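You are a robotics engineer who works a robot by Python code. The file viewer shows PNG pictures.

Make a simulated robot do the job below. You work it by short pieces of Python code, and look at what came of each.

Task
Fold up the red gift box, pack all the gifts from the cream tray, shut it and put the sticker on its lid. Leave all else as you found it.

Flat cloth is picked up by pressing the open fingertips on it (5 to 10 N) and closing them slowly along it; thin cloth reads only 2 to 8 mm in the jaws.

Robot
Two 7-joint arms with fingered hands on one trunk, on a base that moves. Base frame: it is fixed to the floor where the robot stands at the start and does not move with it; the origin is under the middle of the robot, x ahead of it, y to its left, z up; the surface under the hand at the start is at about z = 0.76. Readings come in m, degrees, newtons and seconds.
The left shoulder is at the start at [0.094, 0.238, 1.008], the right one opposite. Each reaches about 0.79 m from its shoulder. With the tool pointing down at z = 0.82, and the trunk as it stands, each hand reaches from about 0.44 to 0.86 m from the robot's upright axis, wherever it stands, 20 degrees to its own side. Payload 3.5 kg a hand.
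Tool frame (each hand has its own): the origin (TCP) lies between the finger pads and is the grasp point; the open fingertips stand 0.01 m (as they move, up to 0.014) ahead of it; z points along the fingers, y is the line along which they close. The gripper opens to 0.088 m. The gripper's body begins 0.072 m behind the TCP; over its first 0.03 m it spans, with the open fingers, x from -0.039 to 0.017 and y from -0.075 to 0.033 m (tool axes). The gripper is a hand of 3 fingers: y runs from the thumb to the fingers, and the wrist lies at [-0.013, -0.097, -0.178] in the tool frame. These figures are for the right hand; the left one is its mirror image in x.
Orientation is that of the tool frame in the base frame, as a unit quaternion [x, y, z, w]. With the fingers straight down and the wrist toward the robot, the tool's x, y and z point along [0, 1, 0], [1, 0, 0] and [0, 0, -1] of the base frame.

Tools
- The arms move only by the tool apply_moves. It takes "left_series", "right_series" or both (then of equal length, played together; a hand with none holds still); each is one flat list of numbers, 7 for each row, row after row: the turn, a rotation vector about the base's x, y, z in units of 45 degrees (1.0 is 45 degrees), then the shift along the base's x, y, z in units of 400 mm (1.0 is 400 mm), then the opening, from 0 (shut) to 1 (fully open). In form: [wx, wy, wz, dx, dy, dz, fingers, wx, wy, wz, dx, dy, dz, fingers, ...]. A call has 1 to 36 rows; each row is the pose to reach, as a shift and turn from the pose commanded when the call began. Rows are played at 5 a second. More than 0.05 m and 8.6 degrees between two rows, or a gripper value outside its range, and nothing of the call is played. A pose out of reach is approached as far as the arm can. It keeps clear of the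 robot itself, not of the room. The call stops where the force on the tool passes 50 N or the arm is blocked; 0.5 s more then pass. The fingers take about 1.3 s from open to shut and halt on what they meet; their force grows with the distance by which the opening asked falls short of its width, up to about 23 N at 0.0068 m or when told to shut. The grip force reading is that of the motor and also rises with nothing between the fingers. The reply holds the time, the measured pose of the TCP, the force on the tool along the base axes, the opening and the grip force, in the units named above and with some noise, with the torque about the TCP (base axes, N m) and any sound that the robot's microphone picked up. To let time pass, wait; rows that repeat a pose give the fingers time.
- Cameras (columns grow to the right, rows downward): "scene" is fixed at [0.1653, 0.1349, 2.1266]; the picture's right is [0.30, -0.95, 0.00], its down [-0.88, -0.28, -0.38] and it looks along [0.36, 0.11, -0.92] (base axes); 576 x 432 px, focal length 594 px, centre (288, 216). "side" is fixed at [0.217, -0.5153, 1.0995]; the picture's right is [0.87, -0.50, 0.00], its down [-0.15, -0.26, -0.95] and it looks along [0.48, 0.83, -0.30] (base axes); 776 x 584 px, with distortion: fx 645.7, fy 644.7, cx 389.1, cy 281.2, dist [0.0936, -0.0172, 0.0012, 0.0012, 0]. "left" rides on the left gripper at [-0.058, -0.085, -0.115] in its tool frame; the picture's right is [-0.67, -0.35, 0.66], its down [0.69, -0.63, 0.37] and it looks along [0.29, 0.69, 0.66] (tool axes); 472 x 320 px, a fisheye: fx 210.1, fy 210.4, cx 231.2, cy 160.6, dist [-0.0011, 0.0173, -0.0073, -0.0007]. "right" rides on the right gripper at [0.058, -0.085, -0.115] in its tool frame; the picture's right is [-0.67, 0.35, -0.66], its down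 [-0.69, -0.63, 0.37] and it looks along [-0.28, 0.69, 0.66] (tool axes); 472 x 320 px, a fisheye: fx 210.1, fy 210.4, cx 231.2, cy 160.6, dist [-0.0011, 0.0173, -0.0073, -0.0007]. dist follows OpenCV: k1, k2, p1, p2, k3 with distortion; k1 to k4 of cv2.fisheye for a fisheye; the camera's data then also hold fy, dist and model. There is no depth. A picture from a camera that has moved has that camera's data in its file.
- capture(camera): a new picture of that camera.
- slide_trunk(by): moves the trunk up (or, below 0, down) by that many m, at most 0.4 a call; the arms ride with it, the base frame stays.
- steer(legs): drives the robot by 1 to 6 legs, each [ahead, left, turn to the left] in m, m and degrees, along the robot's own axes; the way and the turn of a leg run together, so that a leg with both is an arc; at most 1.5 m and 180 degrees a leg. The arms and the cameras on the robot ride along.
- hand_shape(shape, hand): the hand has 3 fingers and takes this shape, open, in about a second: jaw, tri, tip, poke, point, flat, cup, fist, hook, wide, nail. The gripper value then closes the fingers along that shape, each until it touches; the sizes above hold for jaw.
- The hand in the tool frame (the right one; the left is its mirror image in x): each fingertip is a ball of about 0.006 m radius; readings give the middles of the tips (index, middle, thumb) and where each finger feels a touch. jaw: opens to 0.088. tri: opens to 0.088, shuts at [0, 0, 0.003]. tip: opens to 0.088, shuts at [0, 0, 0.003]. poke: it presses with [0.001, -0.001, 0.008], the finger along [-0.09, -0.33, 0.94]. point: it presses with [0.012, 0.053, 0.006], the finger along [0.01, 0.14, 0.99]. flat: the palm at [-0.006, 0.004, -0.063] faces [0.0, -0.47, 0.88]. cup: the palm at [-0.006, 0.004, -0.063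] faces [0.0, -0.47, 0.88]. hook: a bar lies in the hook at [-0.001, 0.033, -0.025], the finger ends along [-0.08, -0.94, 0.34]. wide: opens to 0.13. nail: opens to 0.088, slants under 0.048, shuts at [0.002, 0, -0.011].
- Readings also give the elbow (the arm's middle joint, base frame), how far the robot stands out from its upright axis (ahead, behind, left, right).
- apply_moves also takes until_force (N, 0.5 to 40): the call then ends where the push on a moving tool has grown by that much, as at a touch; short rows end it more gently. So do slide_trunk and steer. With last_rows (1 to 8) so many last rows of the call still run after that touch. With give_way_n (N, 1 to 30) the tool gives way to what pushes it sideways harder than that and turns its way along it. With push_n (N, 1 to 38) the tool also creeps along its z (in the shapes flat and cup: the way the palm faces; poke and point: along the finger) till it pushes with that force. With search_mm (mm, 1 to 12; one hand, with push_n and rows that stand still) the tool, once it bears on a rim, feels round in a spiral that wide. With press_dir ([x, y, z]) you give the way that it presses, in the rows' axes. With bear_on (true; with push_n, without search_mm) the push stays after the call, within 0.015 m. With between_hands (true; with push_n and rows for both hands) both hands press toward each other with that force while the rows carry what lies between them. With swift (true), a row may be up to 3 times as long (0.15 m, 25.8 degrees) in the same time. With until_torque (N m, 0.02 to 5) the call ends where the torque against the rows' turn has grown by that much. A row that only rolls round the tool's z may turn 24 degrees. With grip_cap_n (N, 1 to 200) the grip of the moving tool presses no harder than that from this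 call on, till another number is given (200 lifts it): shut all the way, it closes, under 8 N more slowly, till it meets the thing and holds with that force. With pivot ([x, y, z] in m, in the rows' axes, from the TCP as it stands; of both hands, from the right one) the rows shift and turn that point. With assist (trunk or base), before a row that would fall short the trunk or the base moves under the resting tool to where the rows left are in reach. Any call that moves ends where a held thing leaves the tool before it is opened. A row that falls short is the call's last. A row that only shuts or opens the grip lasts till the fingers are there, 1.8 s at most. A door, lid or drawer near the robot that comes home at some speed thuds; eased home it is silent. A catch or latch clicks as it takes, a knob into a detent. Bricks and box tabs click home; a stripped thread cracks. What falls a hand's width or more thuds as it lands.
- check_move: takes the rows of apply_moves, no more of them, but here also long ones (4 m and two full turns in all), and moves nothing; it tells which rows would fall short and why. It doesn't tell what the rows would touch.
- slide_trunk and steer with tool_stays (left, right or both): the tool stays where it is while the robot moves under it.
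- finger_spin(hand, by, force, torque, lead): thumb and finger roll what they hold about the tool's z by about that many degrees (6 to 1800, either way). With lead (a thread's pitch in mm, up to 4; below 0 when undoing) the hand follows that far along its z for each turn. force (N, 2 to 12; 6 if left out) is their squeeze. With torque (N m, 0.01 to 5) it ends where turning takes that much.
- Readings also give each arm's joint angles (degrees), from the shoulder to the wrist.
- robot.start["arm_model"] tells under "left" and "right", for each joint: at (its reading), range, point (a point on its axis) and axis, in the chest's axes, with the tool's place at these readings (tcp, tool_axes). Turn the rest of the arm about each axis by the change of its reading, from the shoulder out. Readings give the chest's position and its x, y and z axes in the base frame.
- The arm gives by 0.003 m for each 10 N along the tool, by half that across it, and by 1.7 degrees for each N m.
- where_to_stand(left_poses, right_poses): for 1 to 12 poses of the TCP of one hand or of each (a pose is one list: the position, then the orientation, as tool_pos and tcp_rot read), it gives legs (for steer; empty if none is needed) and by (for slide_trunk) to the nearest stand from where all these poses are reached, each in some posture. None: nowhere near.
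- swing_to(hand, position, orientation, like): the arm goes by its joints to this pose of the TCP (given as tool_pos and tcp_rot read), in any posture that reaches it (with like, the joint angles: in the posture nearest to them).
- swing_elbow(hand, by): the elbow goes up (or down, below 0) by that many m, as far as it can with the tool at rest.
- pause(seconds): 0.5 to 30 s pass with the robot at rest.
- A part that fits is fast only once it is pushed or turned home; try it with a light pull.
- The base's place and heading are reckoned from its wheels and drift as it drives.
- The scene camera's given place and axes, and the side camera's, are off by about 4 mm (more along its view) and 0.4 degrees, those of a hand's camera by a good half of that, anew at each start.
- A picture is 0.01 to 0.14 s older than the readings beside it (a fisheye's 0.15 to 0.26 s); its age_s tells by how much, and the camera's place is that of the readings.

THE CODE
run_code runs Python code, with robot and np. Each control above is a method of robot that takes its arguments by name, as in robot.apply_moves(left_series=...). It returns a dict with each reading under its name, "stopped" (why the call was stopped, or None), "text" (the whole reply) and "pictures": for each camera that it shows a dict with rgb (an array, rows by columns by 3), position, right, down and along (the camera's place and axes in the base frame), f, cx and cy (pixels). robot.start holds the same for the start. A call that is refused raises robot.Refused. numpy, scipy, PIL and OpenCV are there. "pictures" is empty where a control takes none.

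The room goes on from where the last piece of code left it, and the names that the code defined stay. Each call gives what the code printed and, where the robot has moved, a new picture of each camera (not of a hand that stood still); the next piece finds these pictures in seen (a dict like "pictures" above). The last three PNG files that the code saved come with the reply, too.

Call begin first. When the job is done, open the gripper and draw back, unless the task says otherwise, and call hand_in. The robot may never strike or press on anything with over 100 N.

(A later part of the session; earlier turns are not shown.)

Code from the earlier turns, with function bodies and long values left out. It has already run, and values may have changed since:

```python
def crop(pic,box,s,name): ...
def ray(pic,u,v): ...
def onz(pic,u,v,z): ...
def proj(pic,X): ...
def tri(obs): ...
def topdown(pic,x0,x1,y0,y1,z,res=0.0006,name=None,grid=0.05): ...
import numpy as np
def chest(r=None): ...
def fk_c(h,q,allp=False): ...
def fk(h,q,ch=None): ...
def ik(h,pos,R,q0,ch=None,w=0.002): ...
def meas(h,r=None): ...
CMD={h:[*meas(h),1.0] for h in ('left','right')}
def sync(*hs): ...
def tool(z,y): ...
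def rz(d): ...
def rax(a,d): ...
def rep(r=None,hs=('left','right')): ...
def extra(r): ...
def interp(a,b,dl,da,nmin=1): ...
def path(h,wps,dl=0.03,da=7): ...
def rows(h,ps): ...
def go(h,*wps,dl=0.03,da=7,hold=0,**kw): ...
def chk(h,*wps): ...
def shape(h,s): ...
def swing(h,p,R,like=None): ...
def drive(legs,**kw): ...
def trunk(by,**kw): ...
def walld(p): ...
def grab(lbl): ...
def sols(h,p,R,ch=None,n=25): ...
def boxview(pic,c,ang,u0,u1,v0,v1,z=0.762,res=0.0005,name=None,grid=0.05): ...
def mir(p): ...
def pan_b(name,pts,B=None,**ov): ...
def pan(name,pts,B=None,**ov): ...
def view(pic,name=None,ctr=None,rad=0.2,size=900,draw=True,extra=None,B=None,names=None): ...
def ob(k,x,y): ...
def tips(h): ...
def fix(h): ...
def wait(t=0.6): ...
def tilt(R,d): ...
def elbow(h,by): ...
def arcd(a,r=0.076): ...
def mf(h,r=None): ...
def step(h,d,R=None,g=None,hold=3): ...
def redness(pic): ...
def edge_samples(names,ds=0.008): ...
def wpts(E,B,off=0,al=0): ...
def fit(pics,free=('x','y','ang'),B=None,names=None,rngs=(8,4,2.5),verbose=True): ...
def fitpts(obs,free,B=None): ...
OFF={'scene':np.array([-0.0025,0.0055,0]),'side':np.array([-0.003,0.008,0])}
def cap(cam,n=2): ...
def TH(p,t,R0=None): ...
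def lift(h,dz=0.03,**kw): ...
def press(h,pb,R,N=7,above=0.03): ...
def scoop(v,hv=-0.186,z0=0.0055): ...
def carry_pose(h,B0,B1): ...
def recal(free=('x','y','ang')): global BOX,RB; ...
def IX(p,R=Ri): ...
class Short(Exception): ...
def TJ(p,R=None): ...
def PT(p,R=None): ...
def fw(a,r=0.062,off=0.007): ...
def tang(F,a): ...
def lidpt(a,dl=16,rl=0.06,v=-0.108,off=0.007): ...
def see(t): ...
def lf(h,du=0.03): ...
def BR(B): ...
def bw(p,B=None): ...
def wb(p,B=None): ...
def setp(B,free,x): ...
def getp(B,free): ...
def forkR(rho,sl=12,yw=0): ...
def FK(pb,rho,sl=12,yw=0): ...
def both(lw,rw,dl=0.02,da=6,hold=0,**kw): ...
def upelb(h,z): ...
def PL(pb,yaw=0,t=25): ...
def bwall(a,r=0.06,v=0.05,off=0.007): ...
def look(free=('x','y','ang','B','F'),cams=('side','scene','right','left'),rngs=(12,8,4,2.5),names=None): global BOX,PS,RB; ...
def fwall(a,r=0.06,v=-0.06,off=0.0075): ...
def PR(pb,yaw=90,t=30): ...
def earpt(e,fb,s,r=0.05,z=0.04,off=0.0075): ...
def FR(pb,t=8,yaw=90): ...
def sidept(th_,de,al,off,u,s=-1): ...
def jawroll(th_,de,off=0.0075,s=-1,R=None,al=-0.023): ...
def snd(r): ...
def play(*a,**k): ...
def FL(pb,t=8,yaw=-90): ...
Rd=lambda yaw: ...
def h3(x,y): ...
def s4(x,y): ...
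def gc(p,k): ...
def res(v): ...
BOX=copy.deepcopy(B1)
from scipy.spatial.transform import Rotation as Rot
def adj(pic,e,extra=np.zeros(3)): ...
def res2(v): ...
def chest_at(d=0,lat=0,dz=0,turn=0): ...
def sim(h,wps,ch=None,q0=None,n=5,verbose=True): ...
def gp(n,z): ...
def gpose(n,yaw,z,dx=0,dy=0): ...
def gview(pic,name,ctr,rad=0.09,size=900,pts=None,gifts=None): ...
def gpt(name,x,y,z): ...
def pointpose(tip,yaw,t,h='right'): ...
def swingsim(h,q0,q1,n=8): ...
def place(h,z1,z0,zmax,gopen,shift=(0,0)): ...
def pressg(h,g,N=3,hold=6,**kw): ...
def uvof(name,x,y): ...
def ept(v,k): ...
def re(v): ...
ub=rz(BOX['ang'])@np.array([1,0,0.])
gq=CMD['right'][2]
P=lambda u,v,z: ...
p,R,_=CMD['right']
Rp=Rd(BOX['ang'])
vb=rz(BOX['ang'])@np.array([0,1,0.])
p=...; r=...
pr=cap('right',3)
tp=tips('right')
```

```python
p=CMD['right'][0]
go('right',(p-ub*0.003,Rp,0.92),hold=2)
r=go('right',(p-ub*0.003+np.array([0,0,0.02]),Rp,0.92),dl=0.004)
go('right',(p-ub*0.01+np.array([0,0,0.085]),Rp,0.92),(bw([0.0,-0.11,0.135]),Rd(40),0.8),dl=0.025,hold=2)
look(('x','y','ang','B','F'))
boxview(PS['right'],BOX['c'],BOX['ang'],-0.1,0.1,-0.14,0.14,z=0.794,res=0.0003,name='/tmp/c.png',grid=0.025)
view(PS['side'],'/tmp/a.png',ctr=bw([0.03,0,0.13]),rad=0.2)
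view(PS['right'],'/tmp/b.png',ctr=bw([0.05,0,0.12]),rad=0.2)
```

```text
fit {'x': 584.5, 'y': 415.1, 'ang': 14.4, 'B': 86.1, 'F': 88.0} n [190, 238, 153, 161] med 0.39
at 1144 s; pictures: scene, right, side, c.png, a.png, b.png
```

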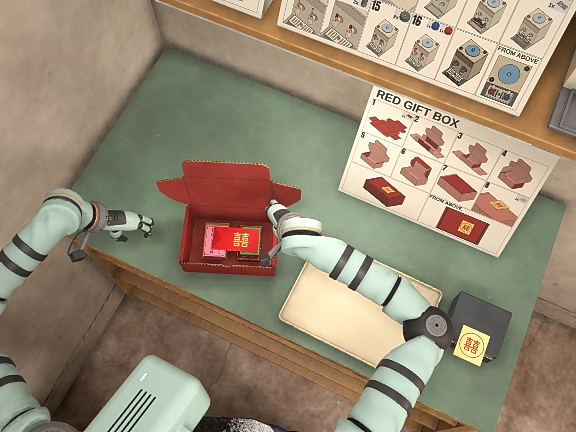

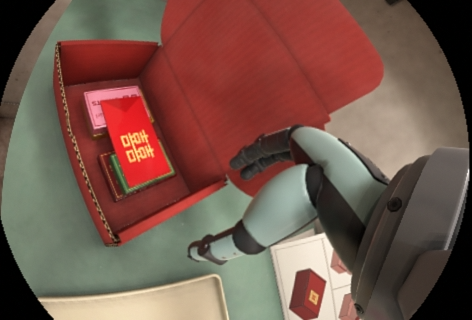

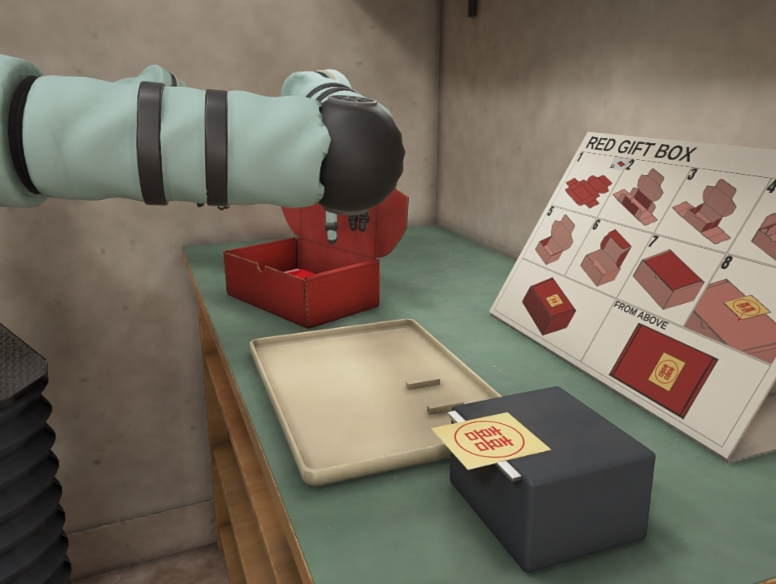

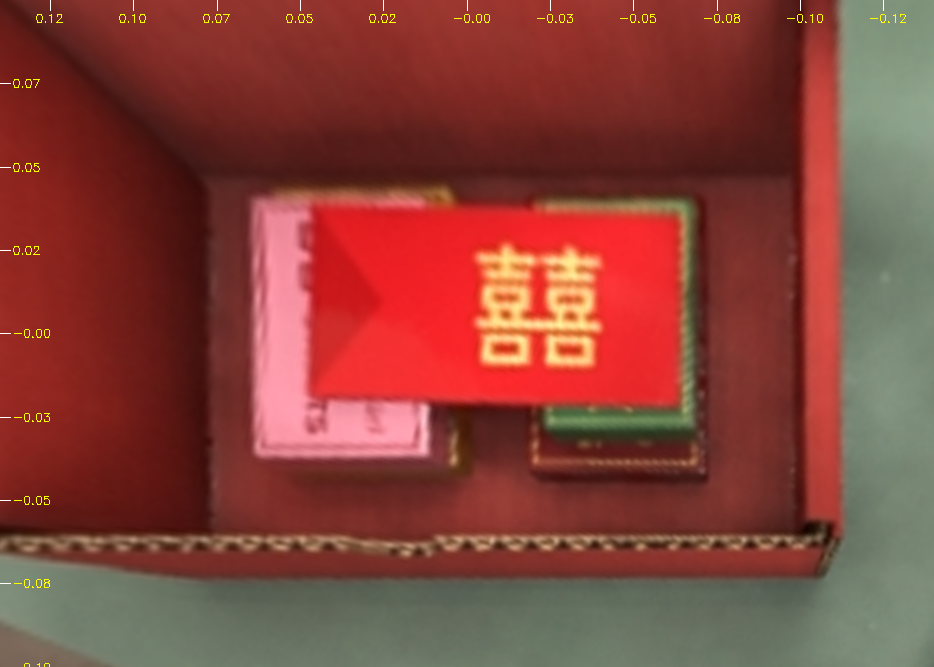

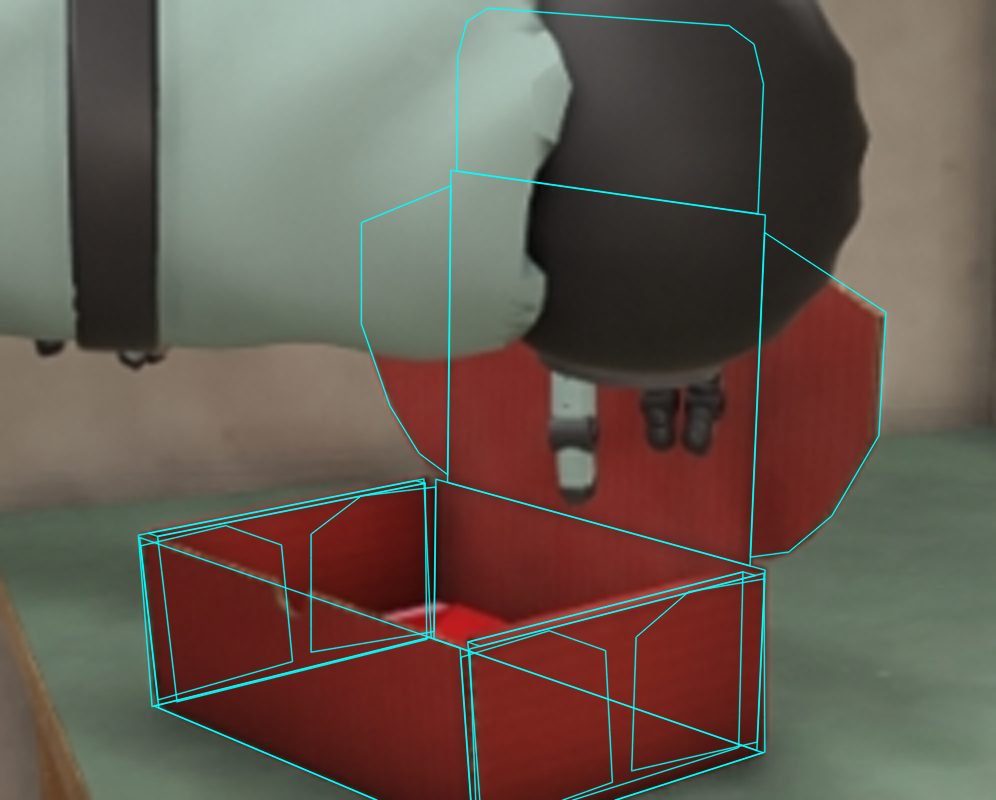

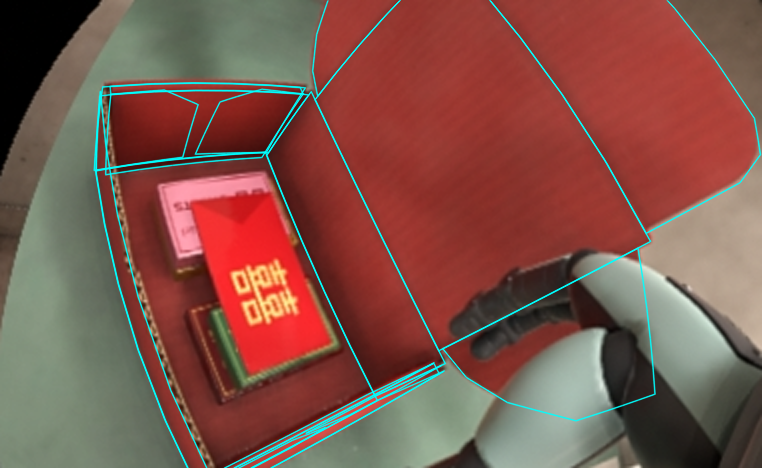

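```python
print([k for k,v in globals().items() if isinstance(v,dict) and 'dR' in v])
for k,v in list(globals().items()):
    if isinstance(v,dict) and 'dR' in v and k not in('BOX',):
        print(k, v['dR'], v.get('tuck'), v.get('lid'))
sc=cap('scene',3); sd=cap('side',3)
for a_,b_ in [((338.5,190.5),(489,314)),((373.5,85.5),(588,131))]:
    print(tri([(sc,*a_),(sd,*b_)]))
```

```text
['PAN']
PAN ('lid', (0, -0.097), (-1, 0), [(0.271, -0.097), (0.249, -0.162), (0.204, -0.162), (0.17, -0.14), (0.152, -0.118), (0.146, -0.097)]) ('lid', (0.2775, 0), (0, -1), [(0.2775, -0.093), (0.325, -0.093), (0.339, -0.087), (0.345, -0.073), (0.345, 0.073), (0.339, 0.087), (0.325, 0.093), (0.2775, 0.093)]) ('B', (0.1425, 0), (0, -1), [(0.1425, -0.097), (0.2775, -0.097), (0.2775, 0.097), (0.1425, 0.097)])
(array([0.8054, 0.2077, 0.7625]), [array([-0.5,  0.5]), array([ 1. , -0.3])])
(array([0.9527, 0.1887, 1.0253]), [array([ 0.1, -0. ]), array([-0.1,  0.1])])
at 1144 s; pictures: none, as the robot has not moved
```

```python
from scipy.optimize import brentq
def lidframe(B=None,phi=None):
    B=B or BOX; b=np.radians(B['a']['B']); ph=np.radians(B['a']['B']+B['a']['lid'] if phi is None else phi)
    H=np.array([0.0695+0.073*np.cos(b),0,0.073*np.sin(b)])
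    return H,np.array([np.cos(ph),0,np.sin(ph)]),np.array([-np.sin(ph),0,np.cos(ph)])
def flapframe(s,a,B=None,phi=None):
    H,e,n=lidframe(B,phi); v=np.array([0,s,0.]); a=np.radians(a)
    return H+v*0.097,e,v*np.cos(a)+n*np.sin(a),n*np.cos(a)-v*np.sin(a)   # origin, up, outward, inner normal
def rotv(ax,d): return Rot.from_rotvec(np.radians(d)*np.array(ax)/np.linalg.norm(ax)).as_matrix()
def toworld(p,R): return bw(p),rz(BOX['ang'])@R
def handpts(h,Y):
    sx=1 if h=='right' else -1; P=[]
    for x in (0.005,-0.009):
        P+=[((x,Y,0.003),0.006),((x,Y+0.010,-0.008),0.007),((x*1.2,Y+0.019,-0.032),0.008),((x*1.5,0.03,-0.068),0.010)]
    P+=[((0,-Y,0.003),0.006),((0,-Y-0.005,-0.012),0.007),((0,-Y*0.6-0.02,-0.036),0.009),((0,-0.03,-0.062),0.013)]
    P+=[((-0.003,0.0,-0.085),0.024),((-0.01,-0.045,-0.105),0.036),((-0.013,-0.097,-0.178),0.052),((0.058,-0.085,-0.115),0.02)]
    return [(np.array([p[0]*sx,p[1],p[2]]),r) for p,r in P]
def fork(s,a,Y=0.023,dM=0.013,rM=0.10,tau=15,lam=0,rho=0.0075,B=None,phi=None):
    h='right' if s<0 else 'left'; sx=1 if s<0 else -1
    O,e,d,m=flapframe(s,a,B,phi)
    M=np.array([-0.009*sx,Y,0.003]); T=np.array([0,-Y,0.003])
    L=rotv(np.cross(e,d),tau)@rotv(np.cross(e,m),lam)
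    def Rof(ps):
        y=-d*np.cos(np.radians(ps))+m*np.sin(np.radians(ps)); z=-e
        return L@np.column_stack([np.cross(y,z),y,z])
    ps=brentq(lambda q:(Rof(q)@(M-T))@m-2*rho,-40,80); R=Rof(ps)
    p=O+e*rM+d*dM+m*rho-R@M
    return p,R
def clear(h,p,R,Y,s,a,phi=None):
    H,e,n=lidframe(None,phi); O,e,d,m=flapframe(s,a,None,phi); cl=[]
    for q,r in handpts(h,Y):
        X=p+R@q; rr=(X-H)@e; dv=max(abs(X[1])-0.097,0); dr=max(rr-0.2025,0)
        c1=np.sqrt(((X-H)@n)**2+dv**2+dr**2)-r
        dd=(X-O)@d; top=0.1285-0.34*np.clip(dd,0,0.065)
        c2=np.sqrt(((X-O)@m)**2+max(dd-0.065,0,-dd)**2+max(rr-top,0)**2)-r
        cl.append((c1,c2))
    return np.round(np.array(cl).T*1000).astype(int)
def fpar(a):
    t=np.clip(a/110,0,1)
    return dict(Y=0.023,dM=0.012+0.006*t**2,rM=0.10,tau=15+12*t,lam=12*(1-t)-5*t)
for a in (0,30,60,90,110):
    kw=fpar(a); p,R=fork(-1,a,**kw); O,e,d,m=flapframe(-1,a); T=p+R@np.array([0,-kw['Y'],0.003])
    print(a,np.round(p,3),'yaw',round(np.degrees(np.arctan2(R[1,1],R[0,1]))),'T d,r',round((T-O)@d,3),round((T-O)@e,3)); print(clear('right',p,R,kw['Y'],-1,a))
for dd in (0.04,0.08):
    print(dd); sim('right',[toworld(*fork(-1,a,**fpar(a))) for a in (0,30,60,90,110)],chest_at(dd))
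    sim('left',[toworld(*fork(1,a,**fpar(a))) for a in (0,30,60,90,110)],chest_at(dd))
```

```text
0 [ 0.077 -0.134  0.17 ] yaw 119 T d,r 0.056 0.092
[[ 21  22  30  40   8   9  15  21  50  57  66  65  36  62 118 148]
 [ 13  20  29  50   2   8  16  43   2   0  14  35  48  58 127 107]]
30 [ 0.059 -0.127  0.17 ] yaw 90 T d,r 0.055 0.088
[[ 21  22  29  40   9   9  12  21  50  58  68  68  39  68 125 152]
 [ 14  19  28  49   1   7  15  43   1   1  12  31  46  55 125 106]]
60 [ 0.046 -0.112  0.169] yaw 60 T d,r 0.055 0.084
[[ 21  19  23  40  10   8   9  24  50  59  70  72  44  75 133 156]
 [ 14  18  26  48   2   6  14  43   1   2  12  29  43  53 123 105]]
90 [ 0.041 -0.093  0.168] yaw 32 T d,r 0.056 0.081
[[ 16  12  15  38  10   6   7  28  51  60  73  77  50  82 143 161]
 [ 14  17  25  47   2   5  13  43   1   4  13  28  40  52 123 105]]
110 [ 0.043 -0.08   0.166] yaw 13 T d,r 0.057 0.079
[[ 10   6   8  33   8   4   5  30  50  60  74  79  51  87 149 153]
 [ 14  17  24  46   1   4  13  43   1   5  15  28  39  52 124 107]]
0.04
   [  87   38  -35   45  148 -119  -55] err 0.0 mm elb [0.5  0.06 1.03]
   [ 73  48 -32  78 126 -86 -31] err 0.0 mm elb [ 0.48 -0.01  0.99]
   [ 67  53 -34 101  92 -68   8] err 0.0 mm elb [ 0.47 -0.05  0.98]
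   [ 66  47 -36 113  61 -85  57] err 0.0 mm elb [ 0.47 -0.02  0.96]
   [  68   37  -39  113   50 -108   82] err 0.0 mm elb [0.47 0.03 0.94]
   [  88   37  -36   42  149 -121  -56] err 0.0 mm elb [0.34 0.67 1.04]
   [ 74  48 -33  77 127 -87 -33] err 0.0 mm elb [0.29 0.73 0.99]
   [ 68  54 -34  99  94 -67   6] err 0.0 mm elb [0.25 0.76 0.98]
   [ 67  47 -37 112  61 -83  56] err 0.0 mm elb [0.27 0.74 0.96]
   [  68   37  -40  112   50 -106   81] err 0.0 mm elb [0.3  0.7  0.94]
0.08
   [  80   45  -36   65  148 -112  -50] err 0.0 mm elb [0.53 0.03 1.01]
   [ 69  54 -32  91 125 -82 -27] err 0.0 mm elb [ 0.51 -0.04  0.99]
   [ 64  58 -33 111  90 -67  15] err 0.0 mm elb [ 0.49 -0.06  0.98]
   [ 65  50 -37 122  62 -90  65] err 0.0 mm elb [ 0.5  -0.03  0.96]
   [  67   39  -42  122   55 -116   91] err 0.0 mm elb [0.51 0.03 0.94]
   [  81   44  -36   63  149 -114  -50] err 0.0 mm elb [0.35 0.72 1.01]
   [ 69  53 -32  89 126 -84 -28] err 0.0 mm elb [0.3  0.77 0.99]
   [ 64  57 -32 110  91 -68  13] err 0.0 mm elb [0.27 0.78 0.98]
   [ 64  49 -36 122  62 -89  63] err 0.0 mm elb [0.29 0.76 0.95]
   [  66   39  -41  121   54 -115   89] err 0.0 mm elb [0.33 0.71 0.93]
at 1144 s; pictures: none, as the robot has not moved
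```

```python
sync('left','right')
both([(np.array([0.45,0.56,0.90]),Rd(-55),0.35)],[(np.array([0.54,0.22,0.92]),Rd(70),0.7)],dl=0.03,grip_cap_n=200) 
drive([[0.055,0,0]]); sync('left','right'); rep()
recal()
```

```text
[0.0538, 0.2732, 14.5] [0.561, 0.245, 0.543, 0.551] None
L [0.5052, 0.5726, 0.902] F [-0.5, -0.6, 0.5] op 0.0321 g 0.1 elb [0.22, 0.8, 1.03] q [66, 69, -39, 110, 119, -79, 3]
R [0.5952, 0.2354, 0.9224] F [-0.5, -0.7, 1.1] op 0.0619 g 0.1 elb [0.45, -0.12, 1.06] q [73, 77, -46, 116, 112, -71, 20]
scene fit {'x': 584.8, 'y': 413.4, 'ang': 14.4} n [289] med 0.39
side fit {'x': 585.0, 'y': 414.9, 'ang': 14.3} n [190] med 0.14
left fit {'x': 579.8, 'y': 413.2, 'ang': 14.3} n [169] med 0.14
right fit {'x': 581.6, 'y': 416.1, 'ang': 14.8} n [145] med 0.13
at 1148 s; pictures: scene, right, left, side
```

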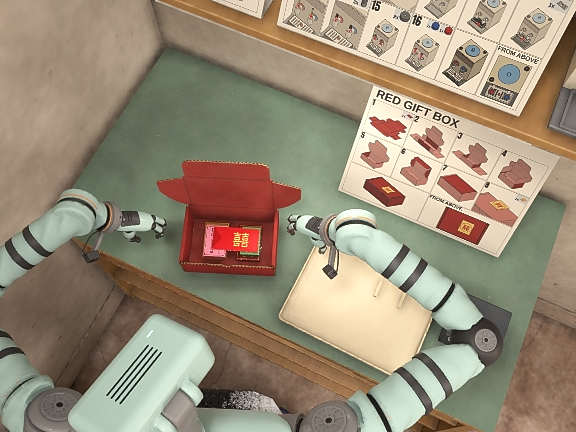

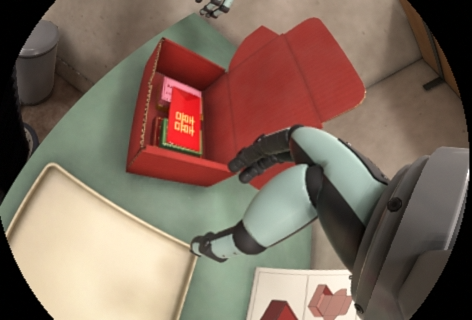

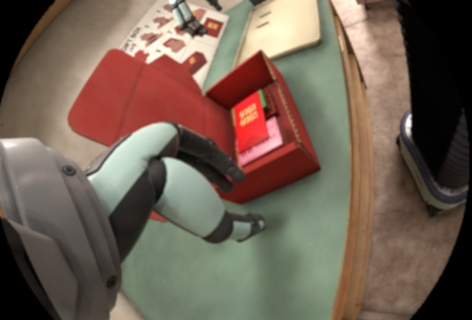

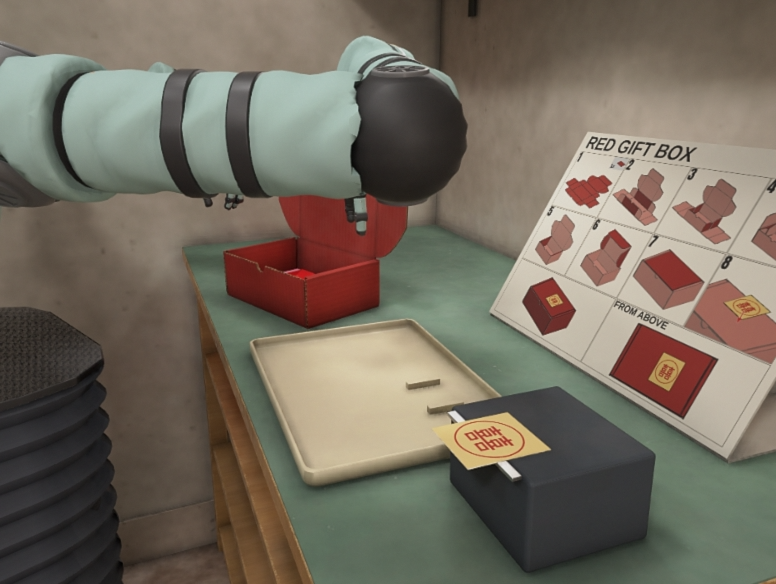

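```python
OFF['scene']=OFF['scene']+np.array([-0.004,0.001,0]); OFF['side']=OFF['side']+np.array([-0.0042,-0.0003,0])
look(('x','y','ang','B','lid','F'))
def holdwall(h,u=-0.015,z=0.05,N=6):
    s=1 if h=='left' else -1; R=Rd(BOX['ang']-90*s)
    go(h,(bw([u,s*0.1055,0.11]),R,0.36),dl=0.025,hold=1); fix(h)
    p=CMD[h][0]-np.array([0,0,0.11-z])
    r=go(h,(p,R,0.36),dl=0.008,until_force=3)
    if r['stopped']: rep(hs=[h]); return False
    fix(h); p=CMD[h][0]
    go(h,(p,R,0.0),hold=3,grip_cap_n=18); rep(hs=[h])
    go(h,(p,R,0.0),hold=5,push_n=N,bear_on=True); rep(hs=[h]); return True
print(holdwall('left'))
```

```text
fit {'x': 581.0, 'y': 414.1, 'ang': 14.3, 'B': 87.0, 'lid': -1.2, 'F': 86.9} n [190, 291, 151, 163] med 0.61
L [0.5401, 0.5133, 0.8098] F [-0.3, 0.4, 0.1] op 0.0048 g 18.2 elb [0.28, 0.75, 0.96] q [66, 49, -45, 93, 119, -84, -20]
  | left_mean force: [-0.06, -0.15, 0.22]
  | left_touch: [[-0.0048, 0.0035, 0.0034], [0.0089, 0.0029, 0.003], [0.0004, -0.0062, 0.0021]]
  | right_mean force: [0.01, 0.07, 0.1]
  | left joints allow a turn about the tool's z of: [80.0, -130.0]
L [0.5387, 0.5138, 0.8092] F [-0.5, -0.6, 5.9] op 0.0042 g 18.0 elb [0.28, 0.75, 0.96] q [66, 49, -45, 93, 119, -84, -20]
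  | left_mean force: [-0.24, -0.06, 5.16]
  | left_still pressing with: 6
  | left_touch: [[-0.0045, 0.0026, 0.0027], [0.0112, 0.0032, 0.0028], [-0.0005, -0.0053, 0.0025]]
  | right_mean force: [0.17, 0.05, -0.08]
  | left joints allow a turn about the tool's z of: [80.0, -130.0]
True
at 1157 s; pictures: scene, left, side
```

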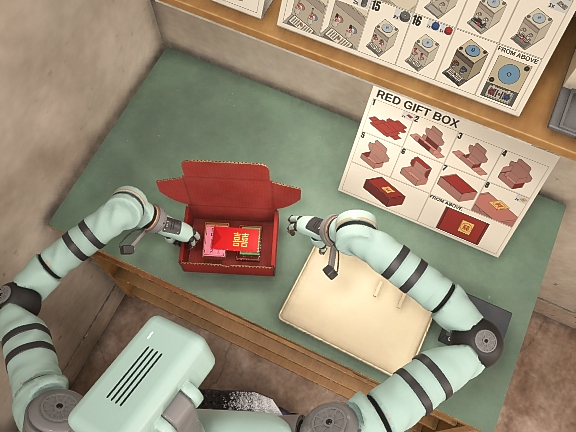

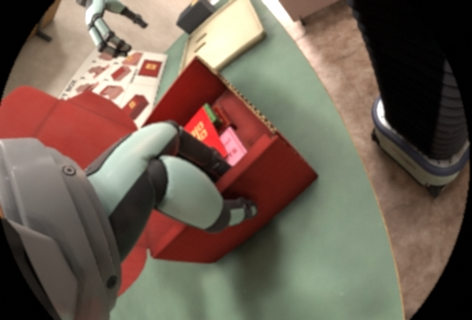

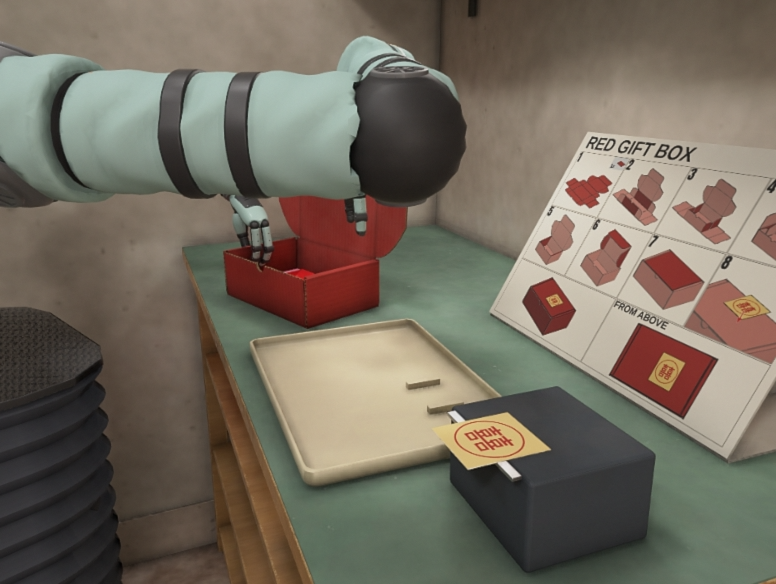

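```python
BOX=setp(BOX,['B','lid','F'],[86.1,0,89]); look(('x','y','ang'))
gY=lambda Y:(2*Y-0.012)/0.088
p0,R0=toworld(*fork(-1,0,**fpar(0)))
up=-R0[:,2]
w=[(np.array([0.61,0.23,1.0]),Rd(90),gY(0.04)),(p0+up*0.055,R0,gY(0.04))]
print(chk('right',*w,(p0,R0,gY(0.04))))
go('right',*w,dl=0.03,da=6,hold=2); fix('right'); rep(hs=['right'])
look(('x','y','ang'))
tp=tips('right'); print([wb(t) for t in tp])
view(PS['right'],'/tmp/a.png',ctr=p0,rad=0.1,extra=list(tp)+list(tp-up*0.04))
view(PS['scene'],'/tmp/b.png',ctr=p0,rad=0.15)
```

```text
fit {'x': 581.4, 'y': 416.3, 'ang': 14.2} n [174, 282, 150, 139] med 0.62
every row is in reach
right fingertips at the last pose, as now bent (base frame): [[0.66, 0.329, 0.933], [0.67, 0.338, 0.937], [0.715, 0.278, 0.923]]
R [0.6849, 0.2893, 0.9823] F [-0.7, -0.1, 0.0] op 0.0673 g 0.0 elb [0.52, 0.03, 1.06] q [88, 47, -39, 59, 156, -117, -47]
  | left_still pressing with: 6
  | left_touch: [[-0.006, 0.0025, 0.0029], [0.0063, 0.0027, 0.0033], [-0.0003, -0.0062, 0.002]]
  | right joints allow a turn about the tool's z of: [220.0, -10.0]
fit {'x': 582.0, 'y': 416.8, 'ang': 14.6} n [177, 274, 143, 130] med 0.79
[array([ 0.0453, -0.1158,  0.2234]), array([ 0.0565, -0.1094,  0.227 ]), array([ 0.088 , -0.184 ,  0.2126])]
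at 1161 s; pictures: scene, right, side, a.png, b.png
```

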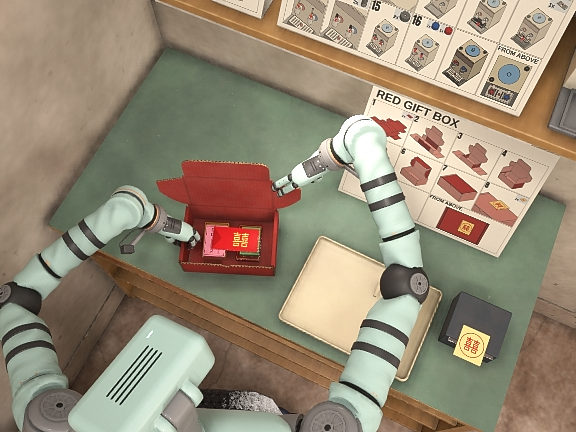

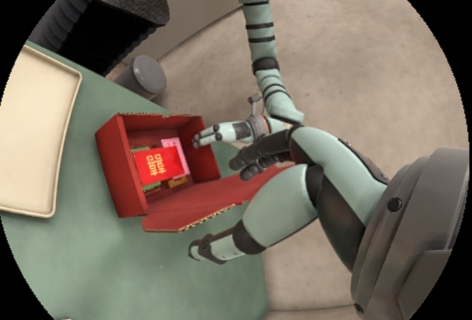

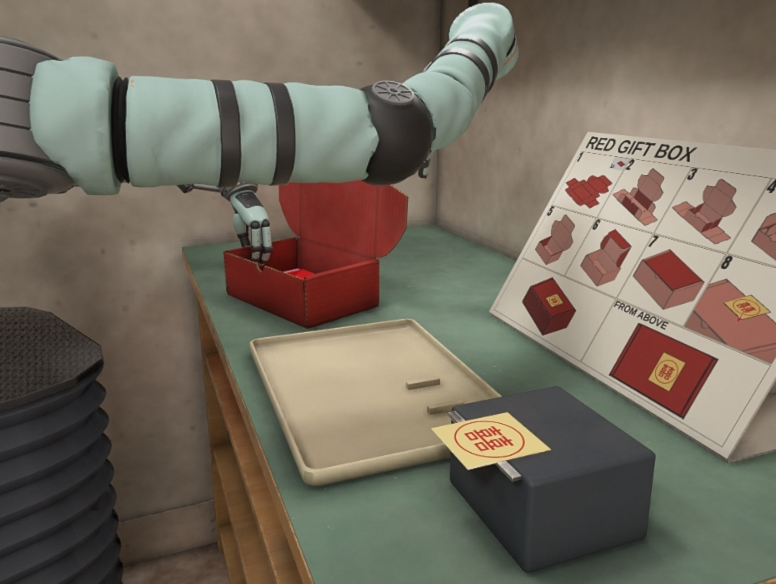

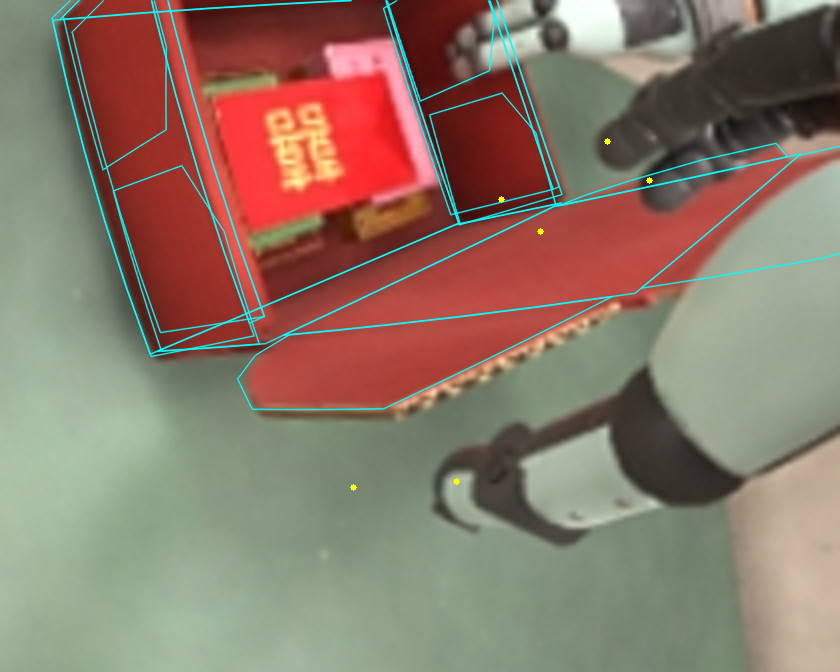

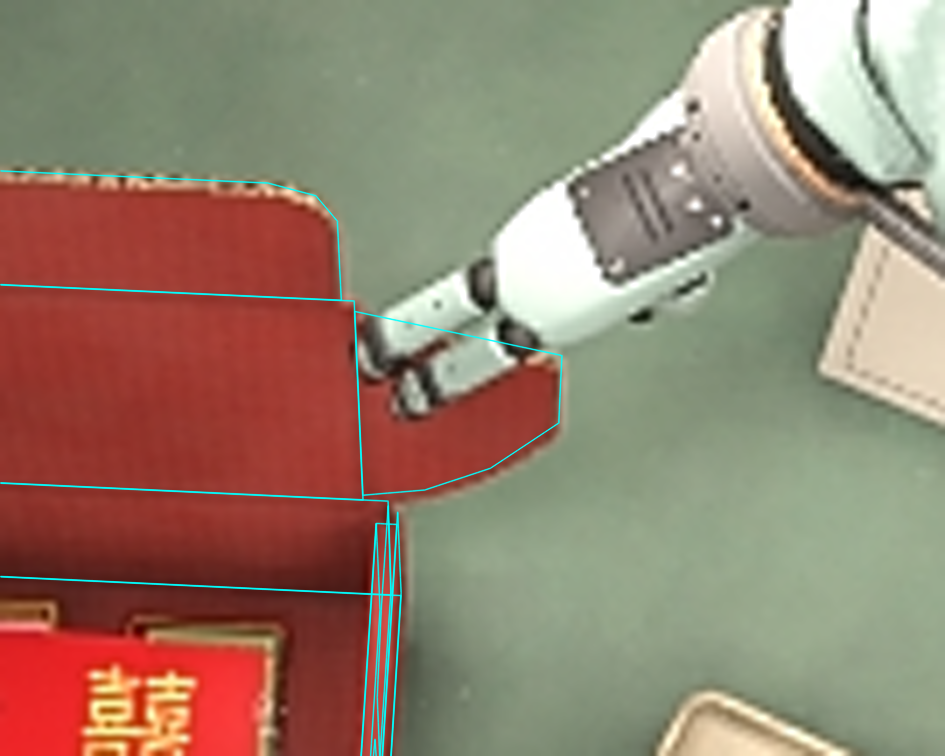

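```python
p0,R0=toworld(*fork(-1,0,**fpar(0)))
off=CMD['right'][0]-meas('right')[0]; print(off)
r=go('right',(p0+off,R0,gY(0.04)),dl=0.008,until_force=2); rep(hs=['right'])
def foldflap(s,a0,a1,off,step=4,hold=2):
    h='right' if s<0 else 'left'; n=max(1,int(np.ceil(abs(a1-a0)/step))); w=[]
    for a in np.linspace(a0,a1,n+1)[1:]:
        kw=fpar(a); p,R=toworld(*fork(s,a,**kw)); w.append((p+off,R,gY(kw['Y'])))
    r=go(h,*w,dl=0.02,da=8,hold=hold); rep(hs=[h]); print('moment',r[h+'_moment']); return r
if not r['stopped']:
    go('right',(p0+off,R0,gY(0.023)),hold=2,grip_cap_n=200); rep(hs=['right'])
    foldflap(-1,0,40,off)
    BOX=setp(BOX,['dR'],[40]); look(('x','y','ang','lid','dR'),rngs=(14,8,4,2.5))
    view(PS['scene'],'/tmp/b.png',ctr=p0,rad=0.15)
```

```text
[-0.0006  0.001   0.0015]
R [0.6889, 0.3064, 0.9309] F [0.3, -0.1, 0.3] op 0.0673 g 0.1 elb [0.51, 0.04, 1.03] q [84, 43, -38, 57, 150, -113, -53]
  | left_still pressing with: 6
  | left_touch: [[-0.0068, 0.0032, 0.0033], [0.0083, 0.0029, 0.0028], [-0.0012, -0.0055, 0.0021]]
  | right joints allow a turn about the tool's z of: [180.0, -30.0]
R [0.6893, 0.3063, 0.9307] F [0.2, -0.3, 0.5] op 0.0351 g 0.1 elb [0.51, 0.04, 1.03] q [84, 43, -38, 57, 150, -113, -53]
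  | left_mean force: [1.93, 0.28, 5.14]
  | left_still pressing with: 6
  | left_touch: [[-0.0069, 0.0033, 0.0031], [0.0072, 0.0027, 0.0029], [-0.0023, -0.006, 0.0019]]
  | right_mean force: [0.07, -0.01, -0.1]
  | right joints allow a turn about the tool's z of: [180.0, -30.0]
R [0.666, 0.3118, 0.9316] F [-0.1, -0.9, 1.2] op 0.0336 g 0.0 elb [0.49, -0.05, 1.01] q [72, 57, -38, 92, 118, -71, -20]
  | left_mean force: [2.35, 0.12, 5.22]
  | left_still pressing with: 6
  | left_touch: [[-0.0063, 0.0025, 0.0032], [0.0078, 0.0027, 0.0035], [-0.0015, -0.0056, 0.0021]]
  | right_mean force: [0.12, -0.39, 1.59]
  | right_touch: [-, [-0.0127, 0.0204, 0.0039], [0.005, -0.0216, 0.0009]]
  | right joints allow a turn about the tool's z of: [130.0, -90.0]
moment [0.01, 0.03, 0.13]
fit {'x': 581.8, 'y': 416.3, 'ang': 14.7, 'lid': 2.0, 'dR': 37.4} n [176, 265, 122, 126] med 0.64
at 1168 s; pictures: scene, right, side, b.png
```

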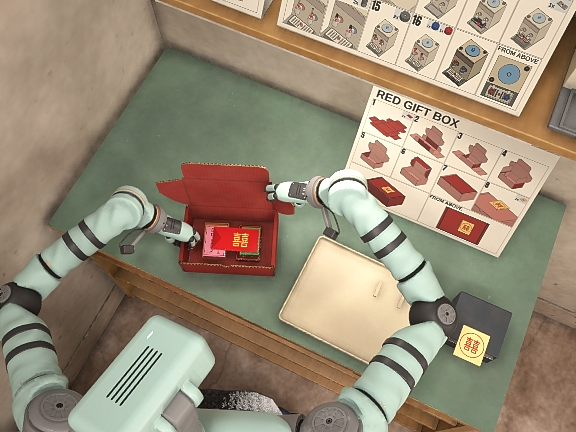

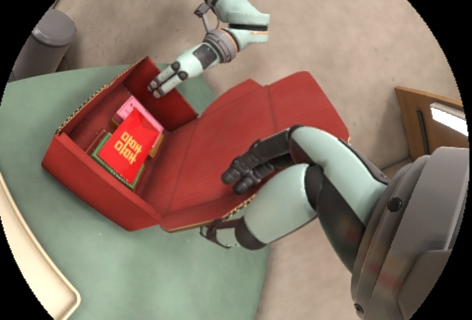

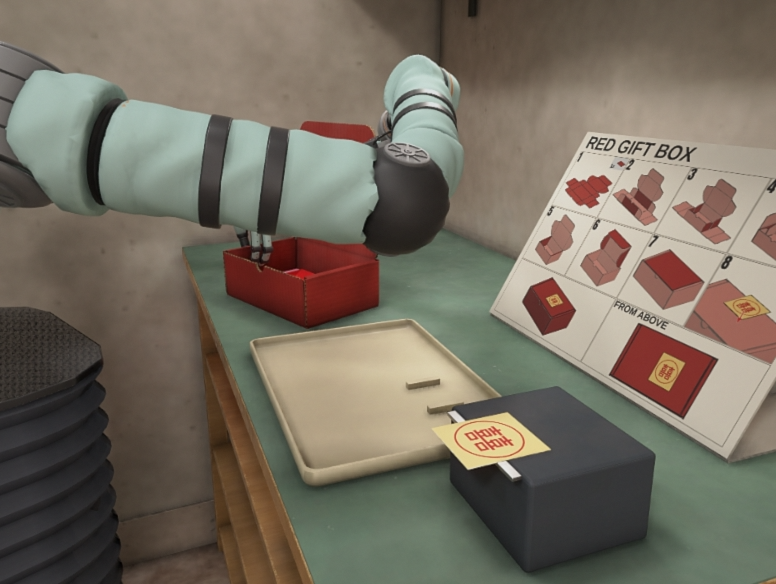

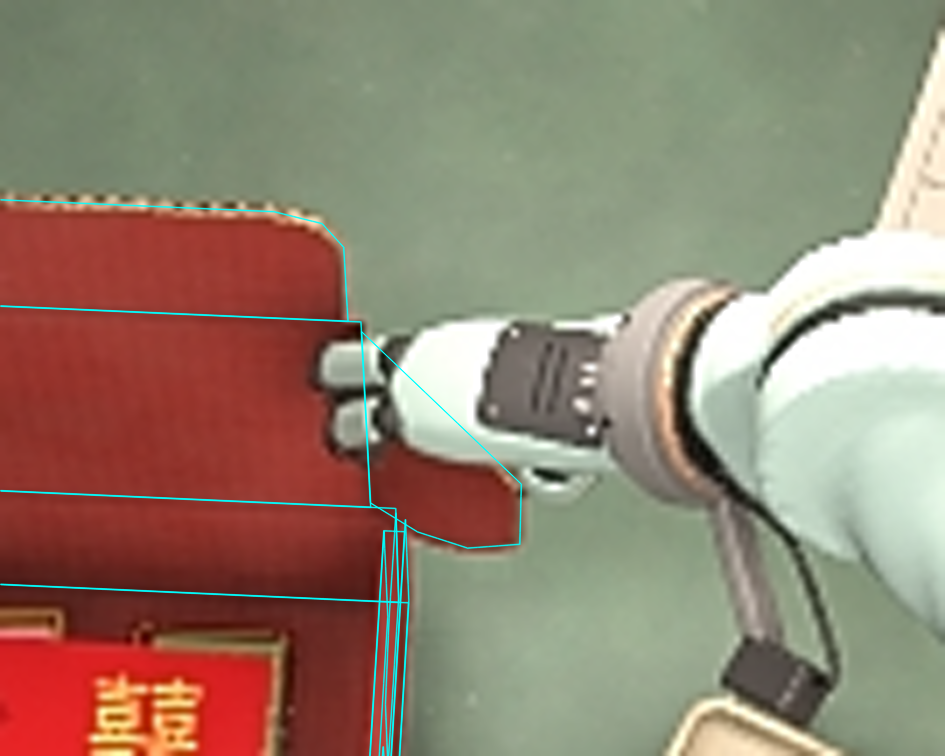

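```python
foldflap(-1,40,80,off); foldflap(-1,80,105,off,step=3)
BOX=setp(BOX,['dR'],[102]); look(('x','y','ang','lid','dR'),rngs=(14,8,4,2.5))
view(PS['right'],'/tmp/a.png',ctr=bw([0.04,-0.09,0.14]),rad=0.12)
view(PS['left'],'/tmp/b.png',ctr=bw([0.04,-0.09,0.14]),rad=0.12)
```

```text
R [0.6455, 0.3294, 0.9299] F [1.4, -0.7, 0.3] op 0.0341 g 0.2 elb [0.48, -0.06, 1.0] q [69, 58, -43, 117, 66, -70, 50]
  | left_mean force: [-0.32, -1.11, 5.72]
  | left_still pressing with: 6
  | left_touch: [[-0.0043, 0.0033, 0.0031], [0.0102, 0.0031, 0.0025], [-0.0014, -0.0057, 0.0023]]
  | right_mean force: [0.47, -0.54, 0.13]
  | right_touch: [-, [-0.0146, 0.0203, 0.0034], [0.0049, -0.0204, 0.0028]]
  | right joints allow a turn about the tool's z of: [80.0, -270.0]
moment [0.01, -0.02, 0.03]
R [0.6423, 0.3458, 0.9278] F [0.9, -0.7, 0.5] op 0.0333 g 0.1 elb [0.49, 0.0, 0.97] q [70, 46, -46, 120, 52, -101, 86]
  | left_mean force: [-1.22, -1.77, 5.69]
  | left_still pressing with: 6
  | left_touch: [[-0.004, 0.0028, 0.0026], [0.0099, 0.0026, 0.002], [0.0001, -0.0065, 0.0019]]
  | right_mean force: [0.23, -0.99, 0.28]
  | right_touch: [-, [-0.0133, 0.0201, 0.0029], [0.0053, -0.0211, 0.0032]]
  | right joints allow a turn about the tool's z of: [90.0, -300.0]
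moment [-0.06, -0.03, 0.05]
fit {'x': 580.7, 'y': 416.7, 'ang': 14.6, 'lid': 2.7, 'dR': 102.5} n [143, 161, 31, 149] med 0.41
at 1174 s; pictures: scene, right, side, a.png, b.png
```

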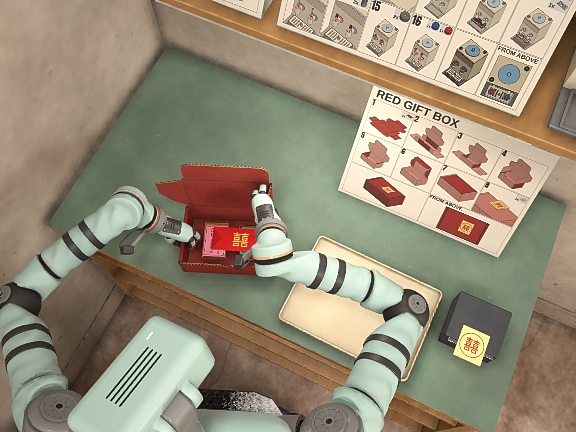

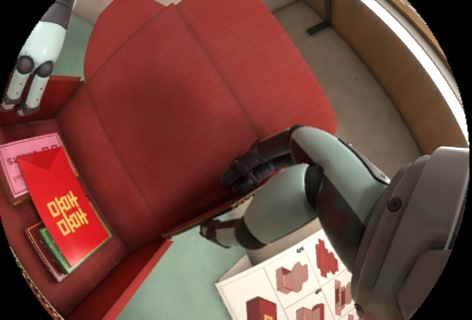

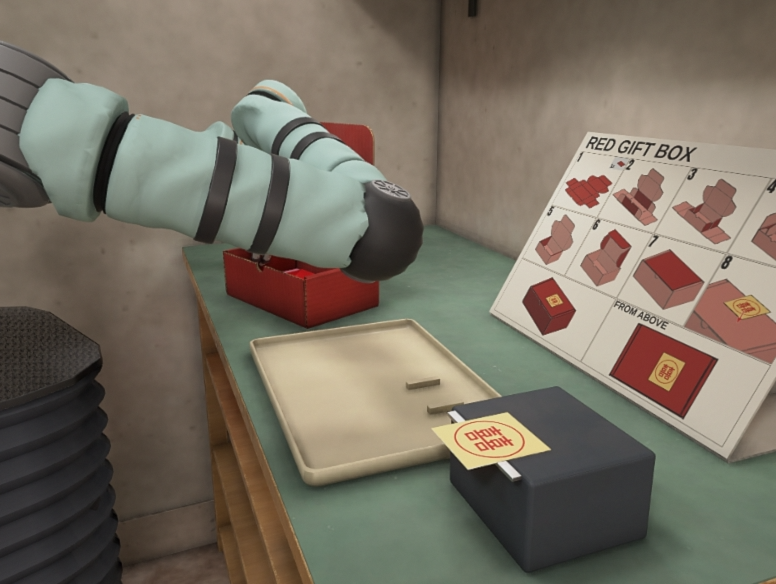

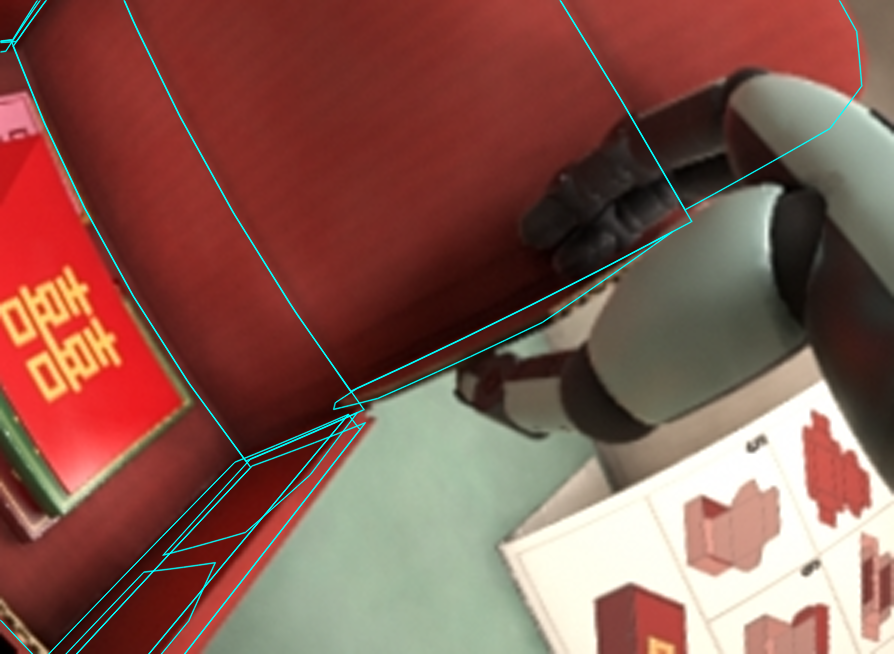

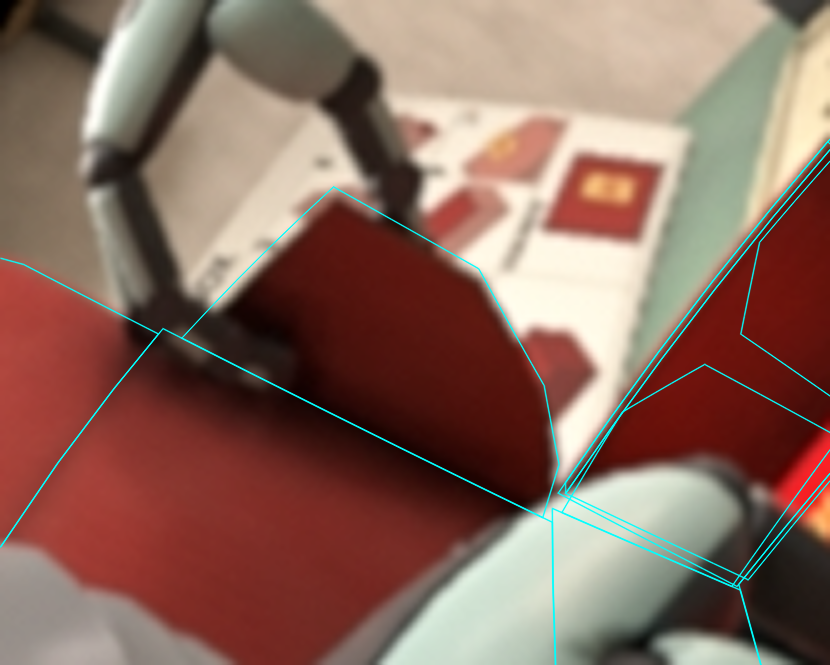

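```python
def unfork(s,deg):
    h='right' if s<0 else 'left'; sx=1 if s<0 else -1
    p,R,g=CMD[h]; Y=(g*0.088+0.012)/2; M=p+R@np.array([-0.009*sx,Y,0.003]); w=[]
    for t in np.linspace(0,1,9)[1:]:
        Q=rz(deg*t*sx); w.append((M+Q@(p-M),Q@R,g))
    return go(h,*w,dl=0.02,da=8,hold=2)
PF=[CMD['right'][0].copy(),CMD['right'][1].copy()]
unfork(-1,35); rep(hs=['right'])
BOX=setp(BOX,['dR'],[80]); look(('x','y','ang','lid','dR'),rngs=(14,8,4,2.5))
view(PS['right'],'/tmp/a.png',ctr=bw([0.04,-0.09,0.14]),rad=0.12)
view(PS['scene'],'/tmp/b.png',ctr=bw([0.04,-0.09,0.14]),rad=0.12)
```

```text
R [0.6471, 0.3335, 0.9288] F [0.6, -1.1, -0.3] op 0.0338 g 0.0 elb [0.48, -0.07, 1.01] q [69, 62, -46, 113, 72, -50, 30]
  | left_mean force: [-2.2, -1.05, 5.74]
  | left_still pressing with: 6
  | left_touch: [[-0.0037, 0.0033, 0.0034], [0.0097, 0.003, 0.0017], [0.0003, -0.0073, 0.002]]
  | right_mean force: [-0.24, -0.2, -0.23]
  | right_touch: [-, -, [0.0047, -0.0204, 0.0032]]
  | right joints allow a turn about the tool's z of: [90.0, -250.0]
fit {'x': 581.2, 'y': 415.9, 'ang': 14.7, 'lid': 1.0, 'dR': 63.2} n [178, 237, 89, 144] med 0.61
at 1176 s; pictures: scene, right, side, a.png, b.png
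```

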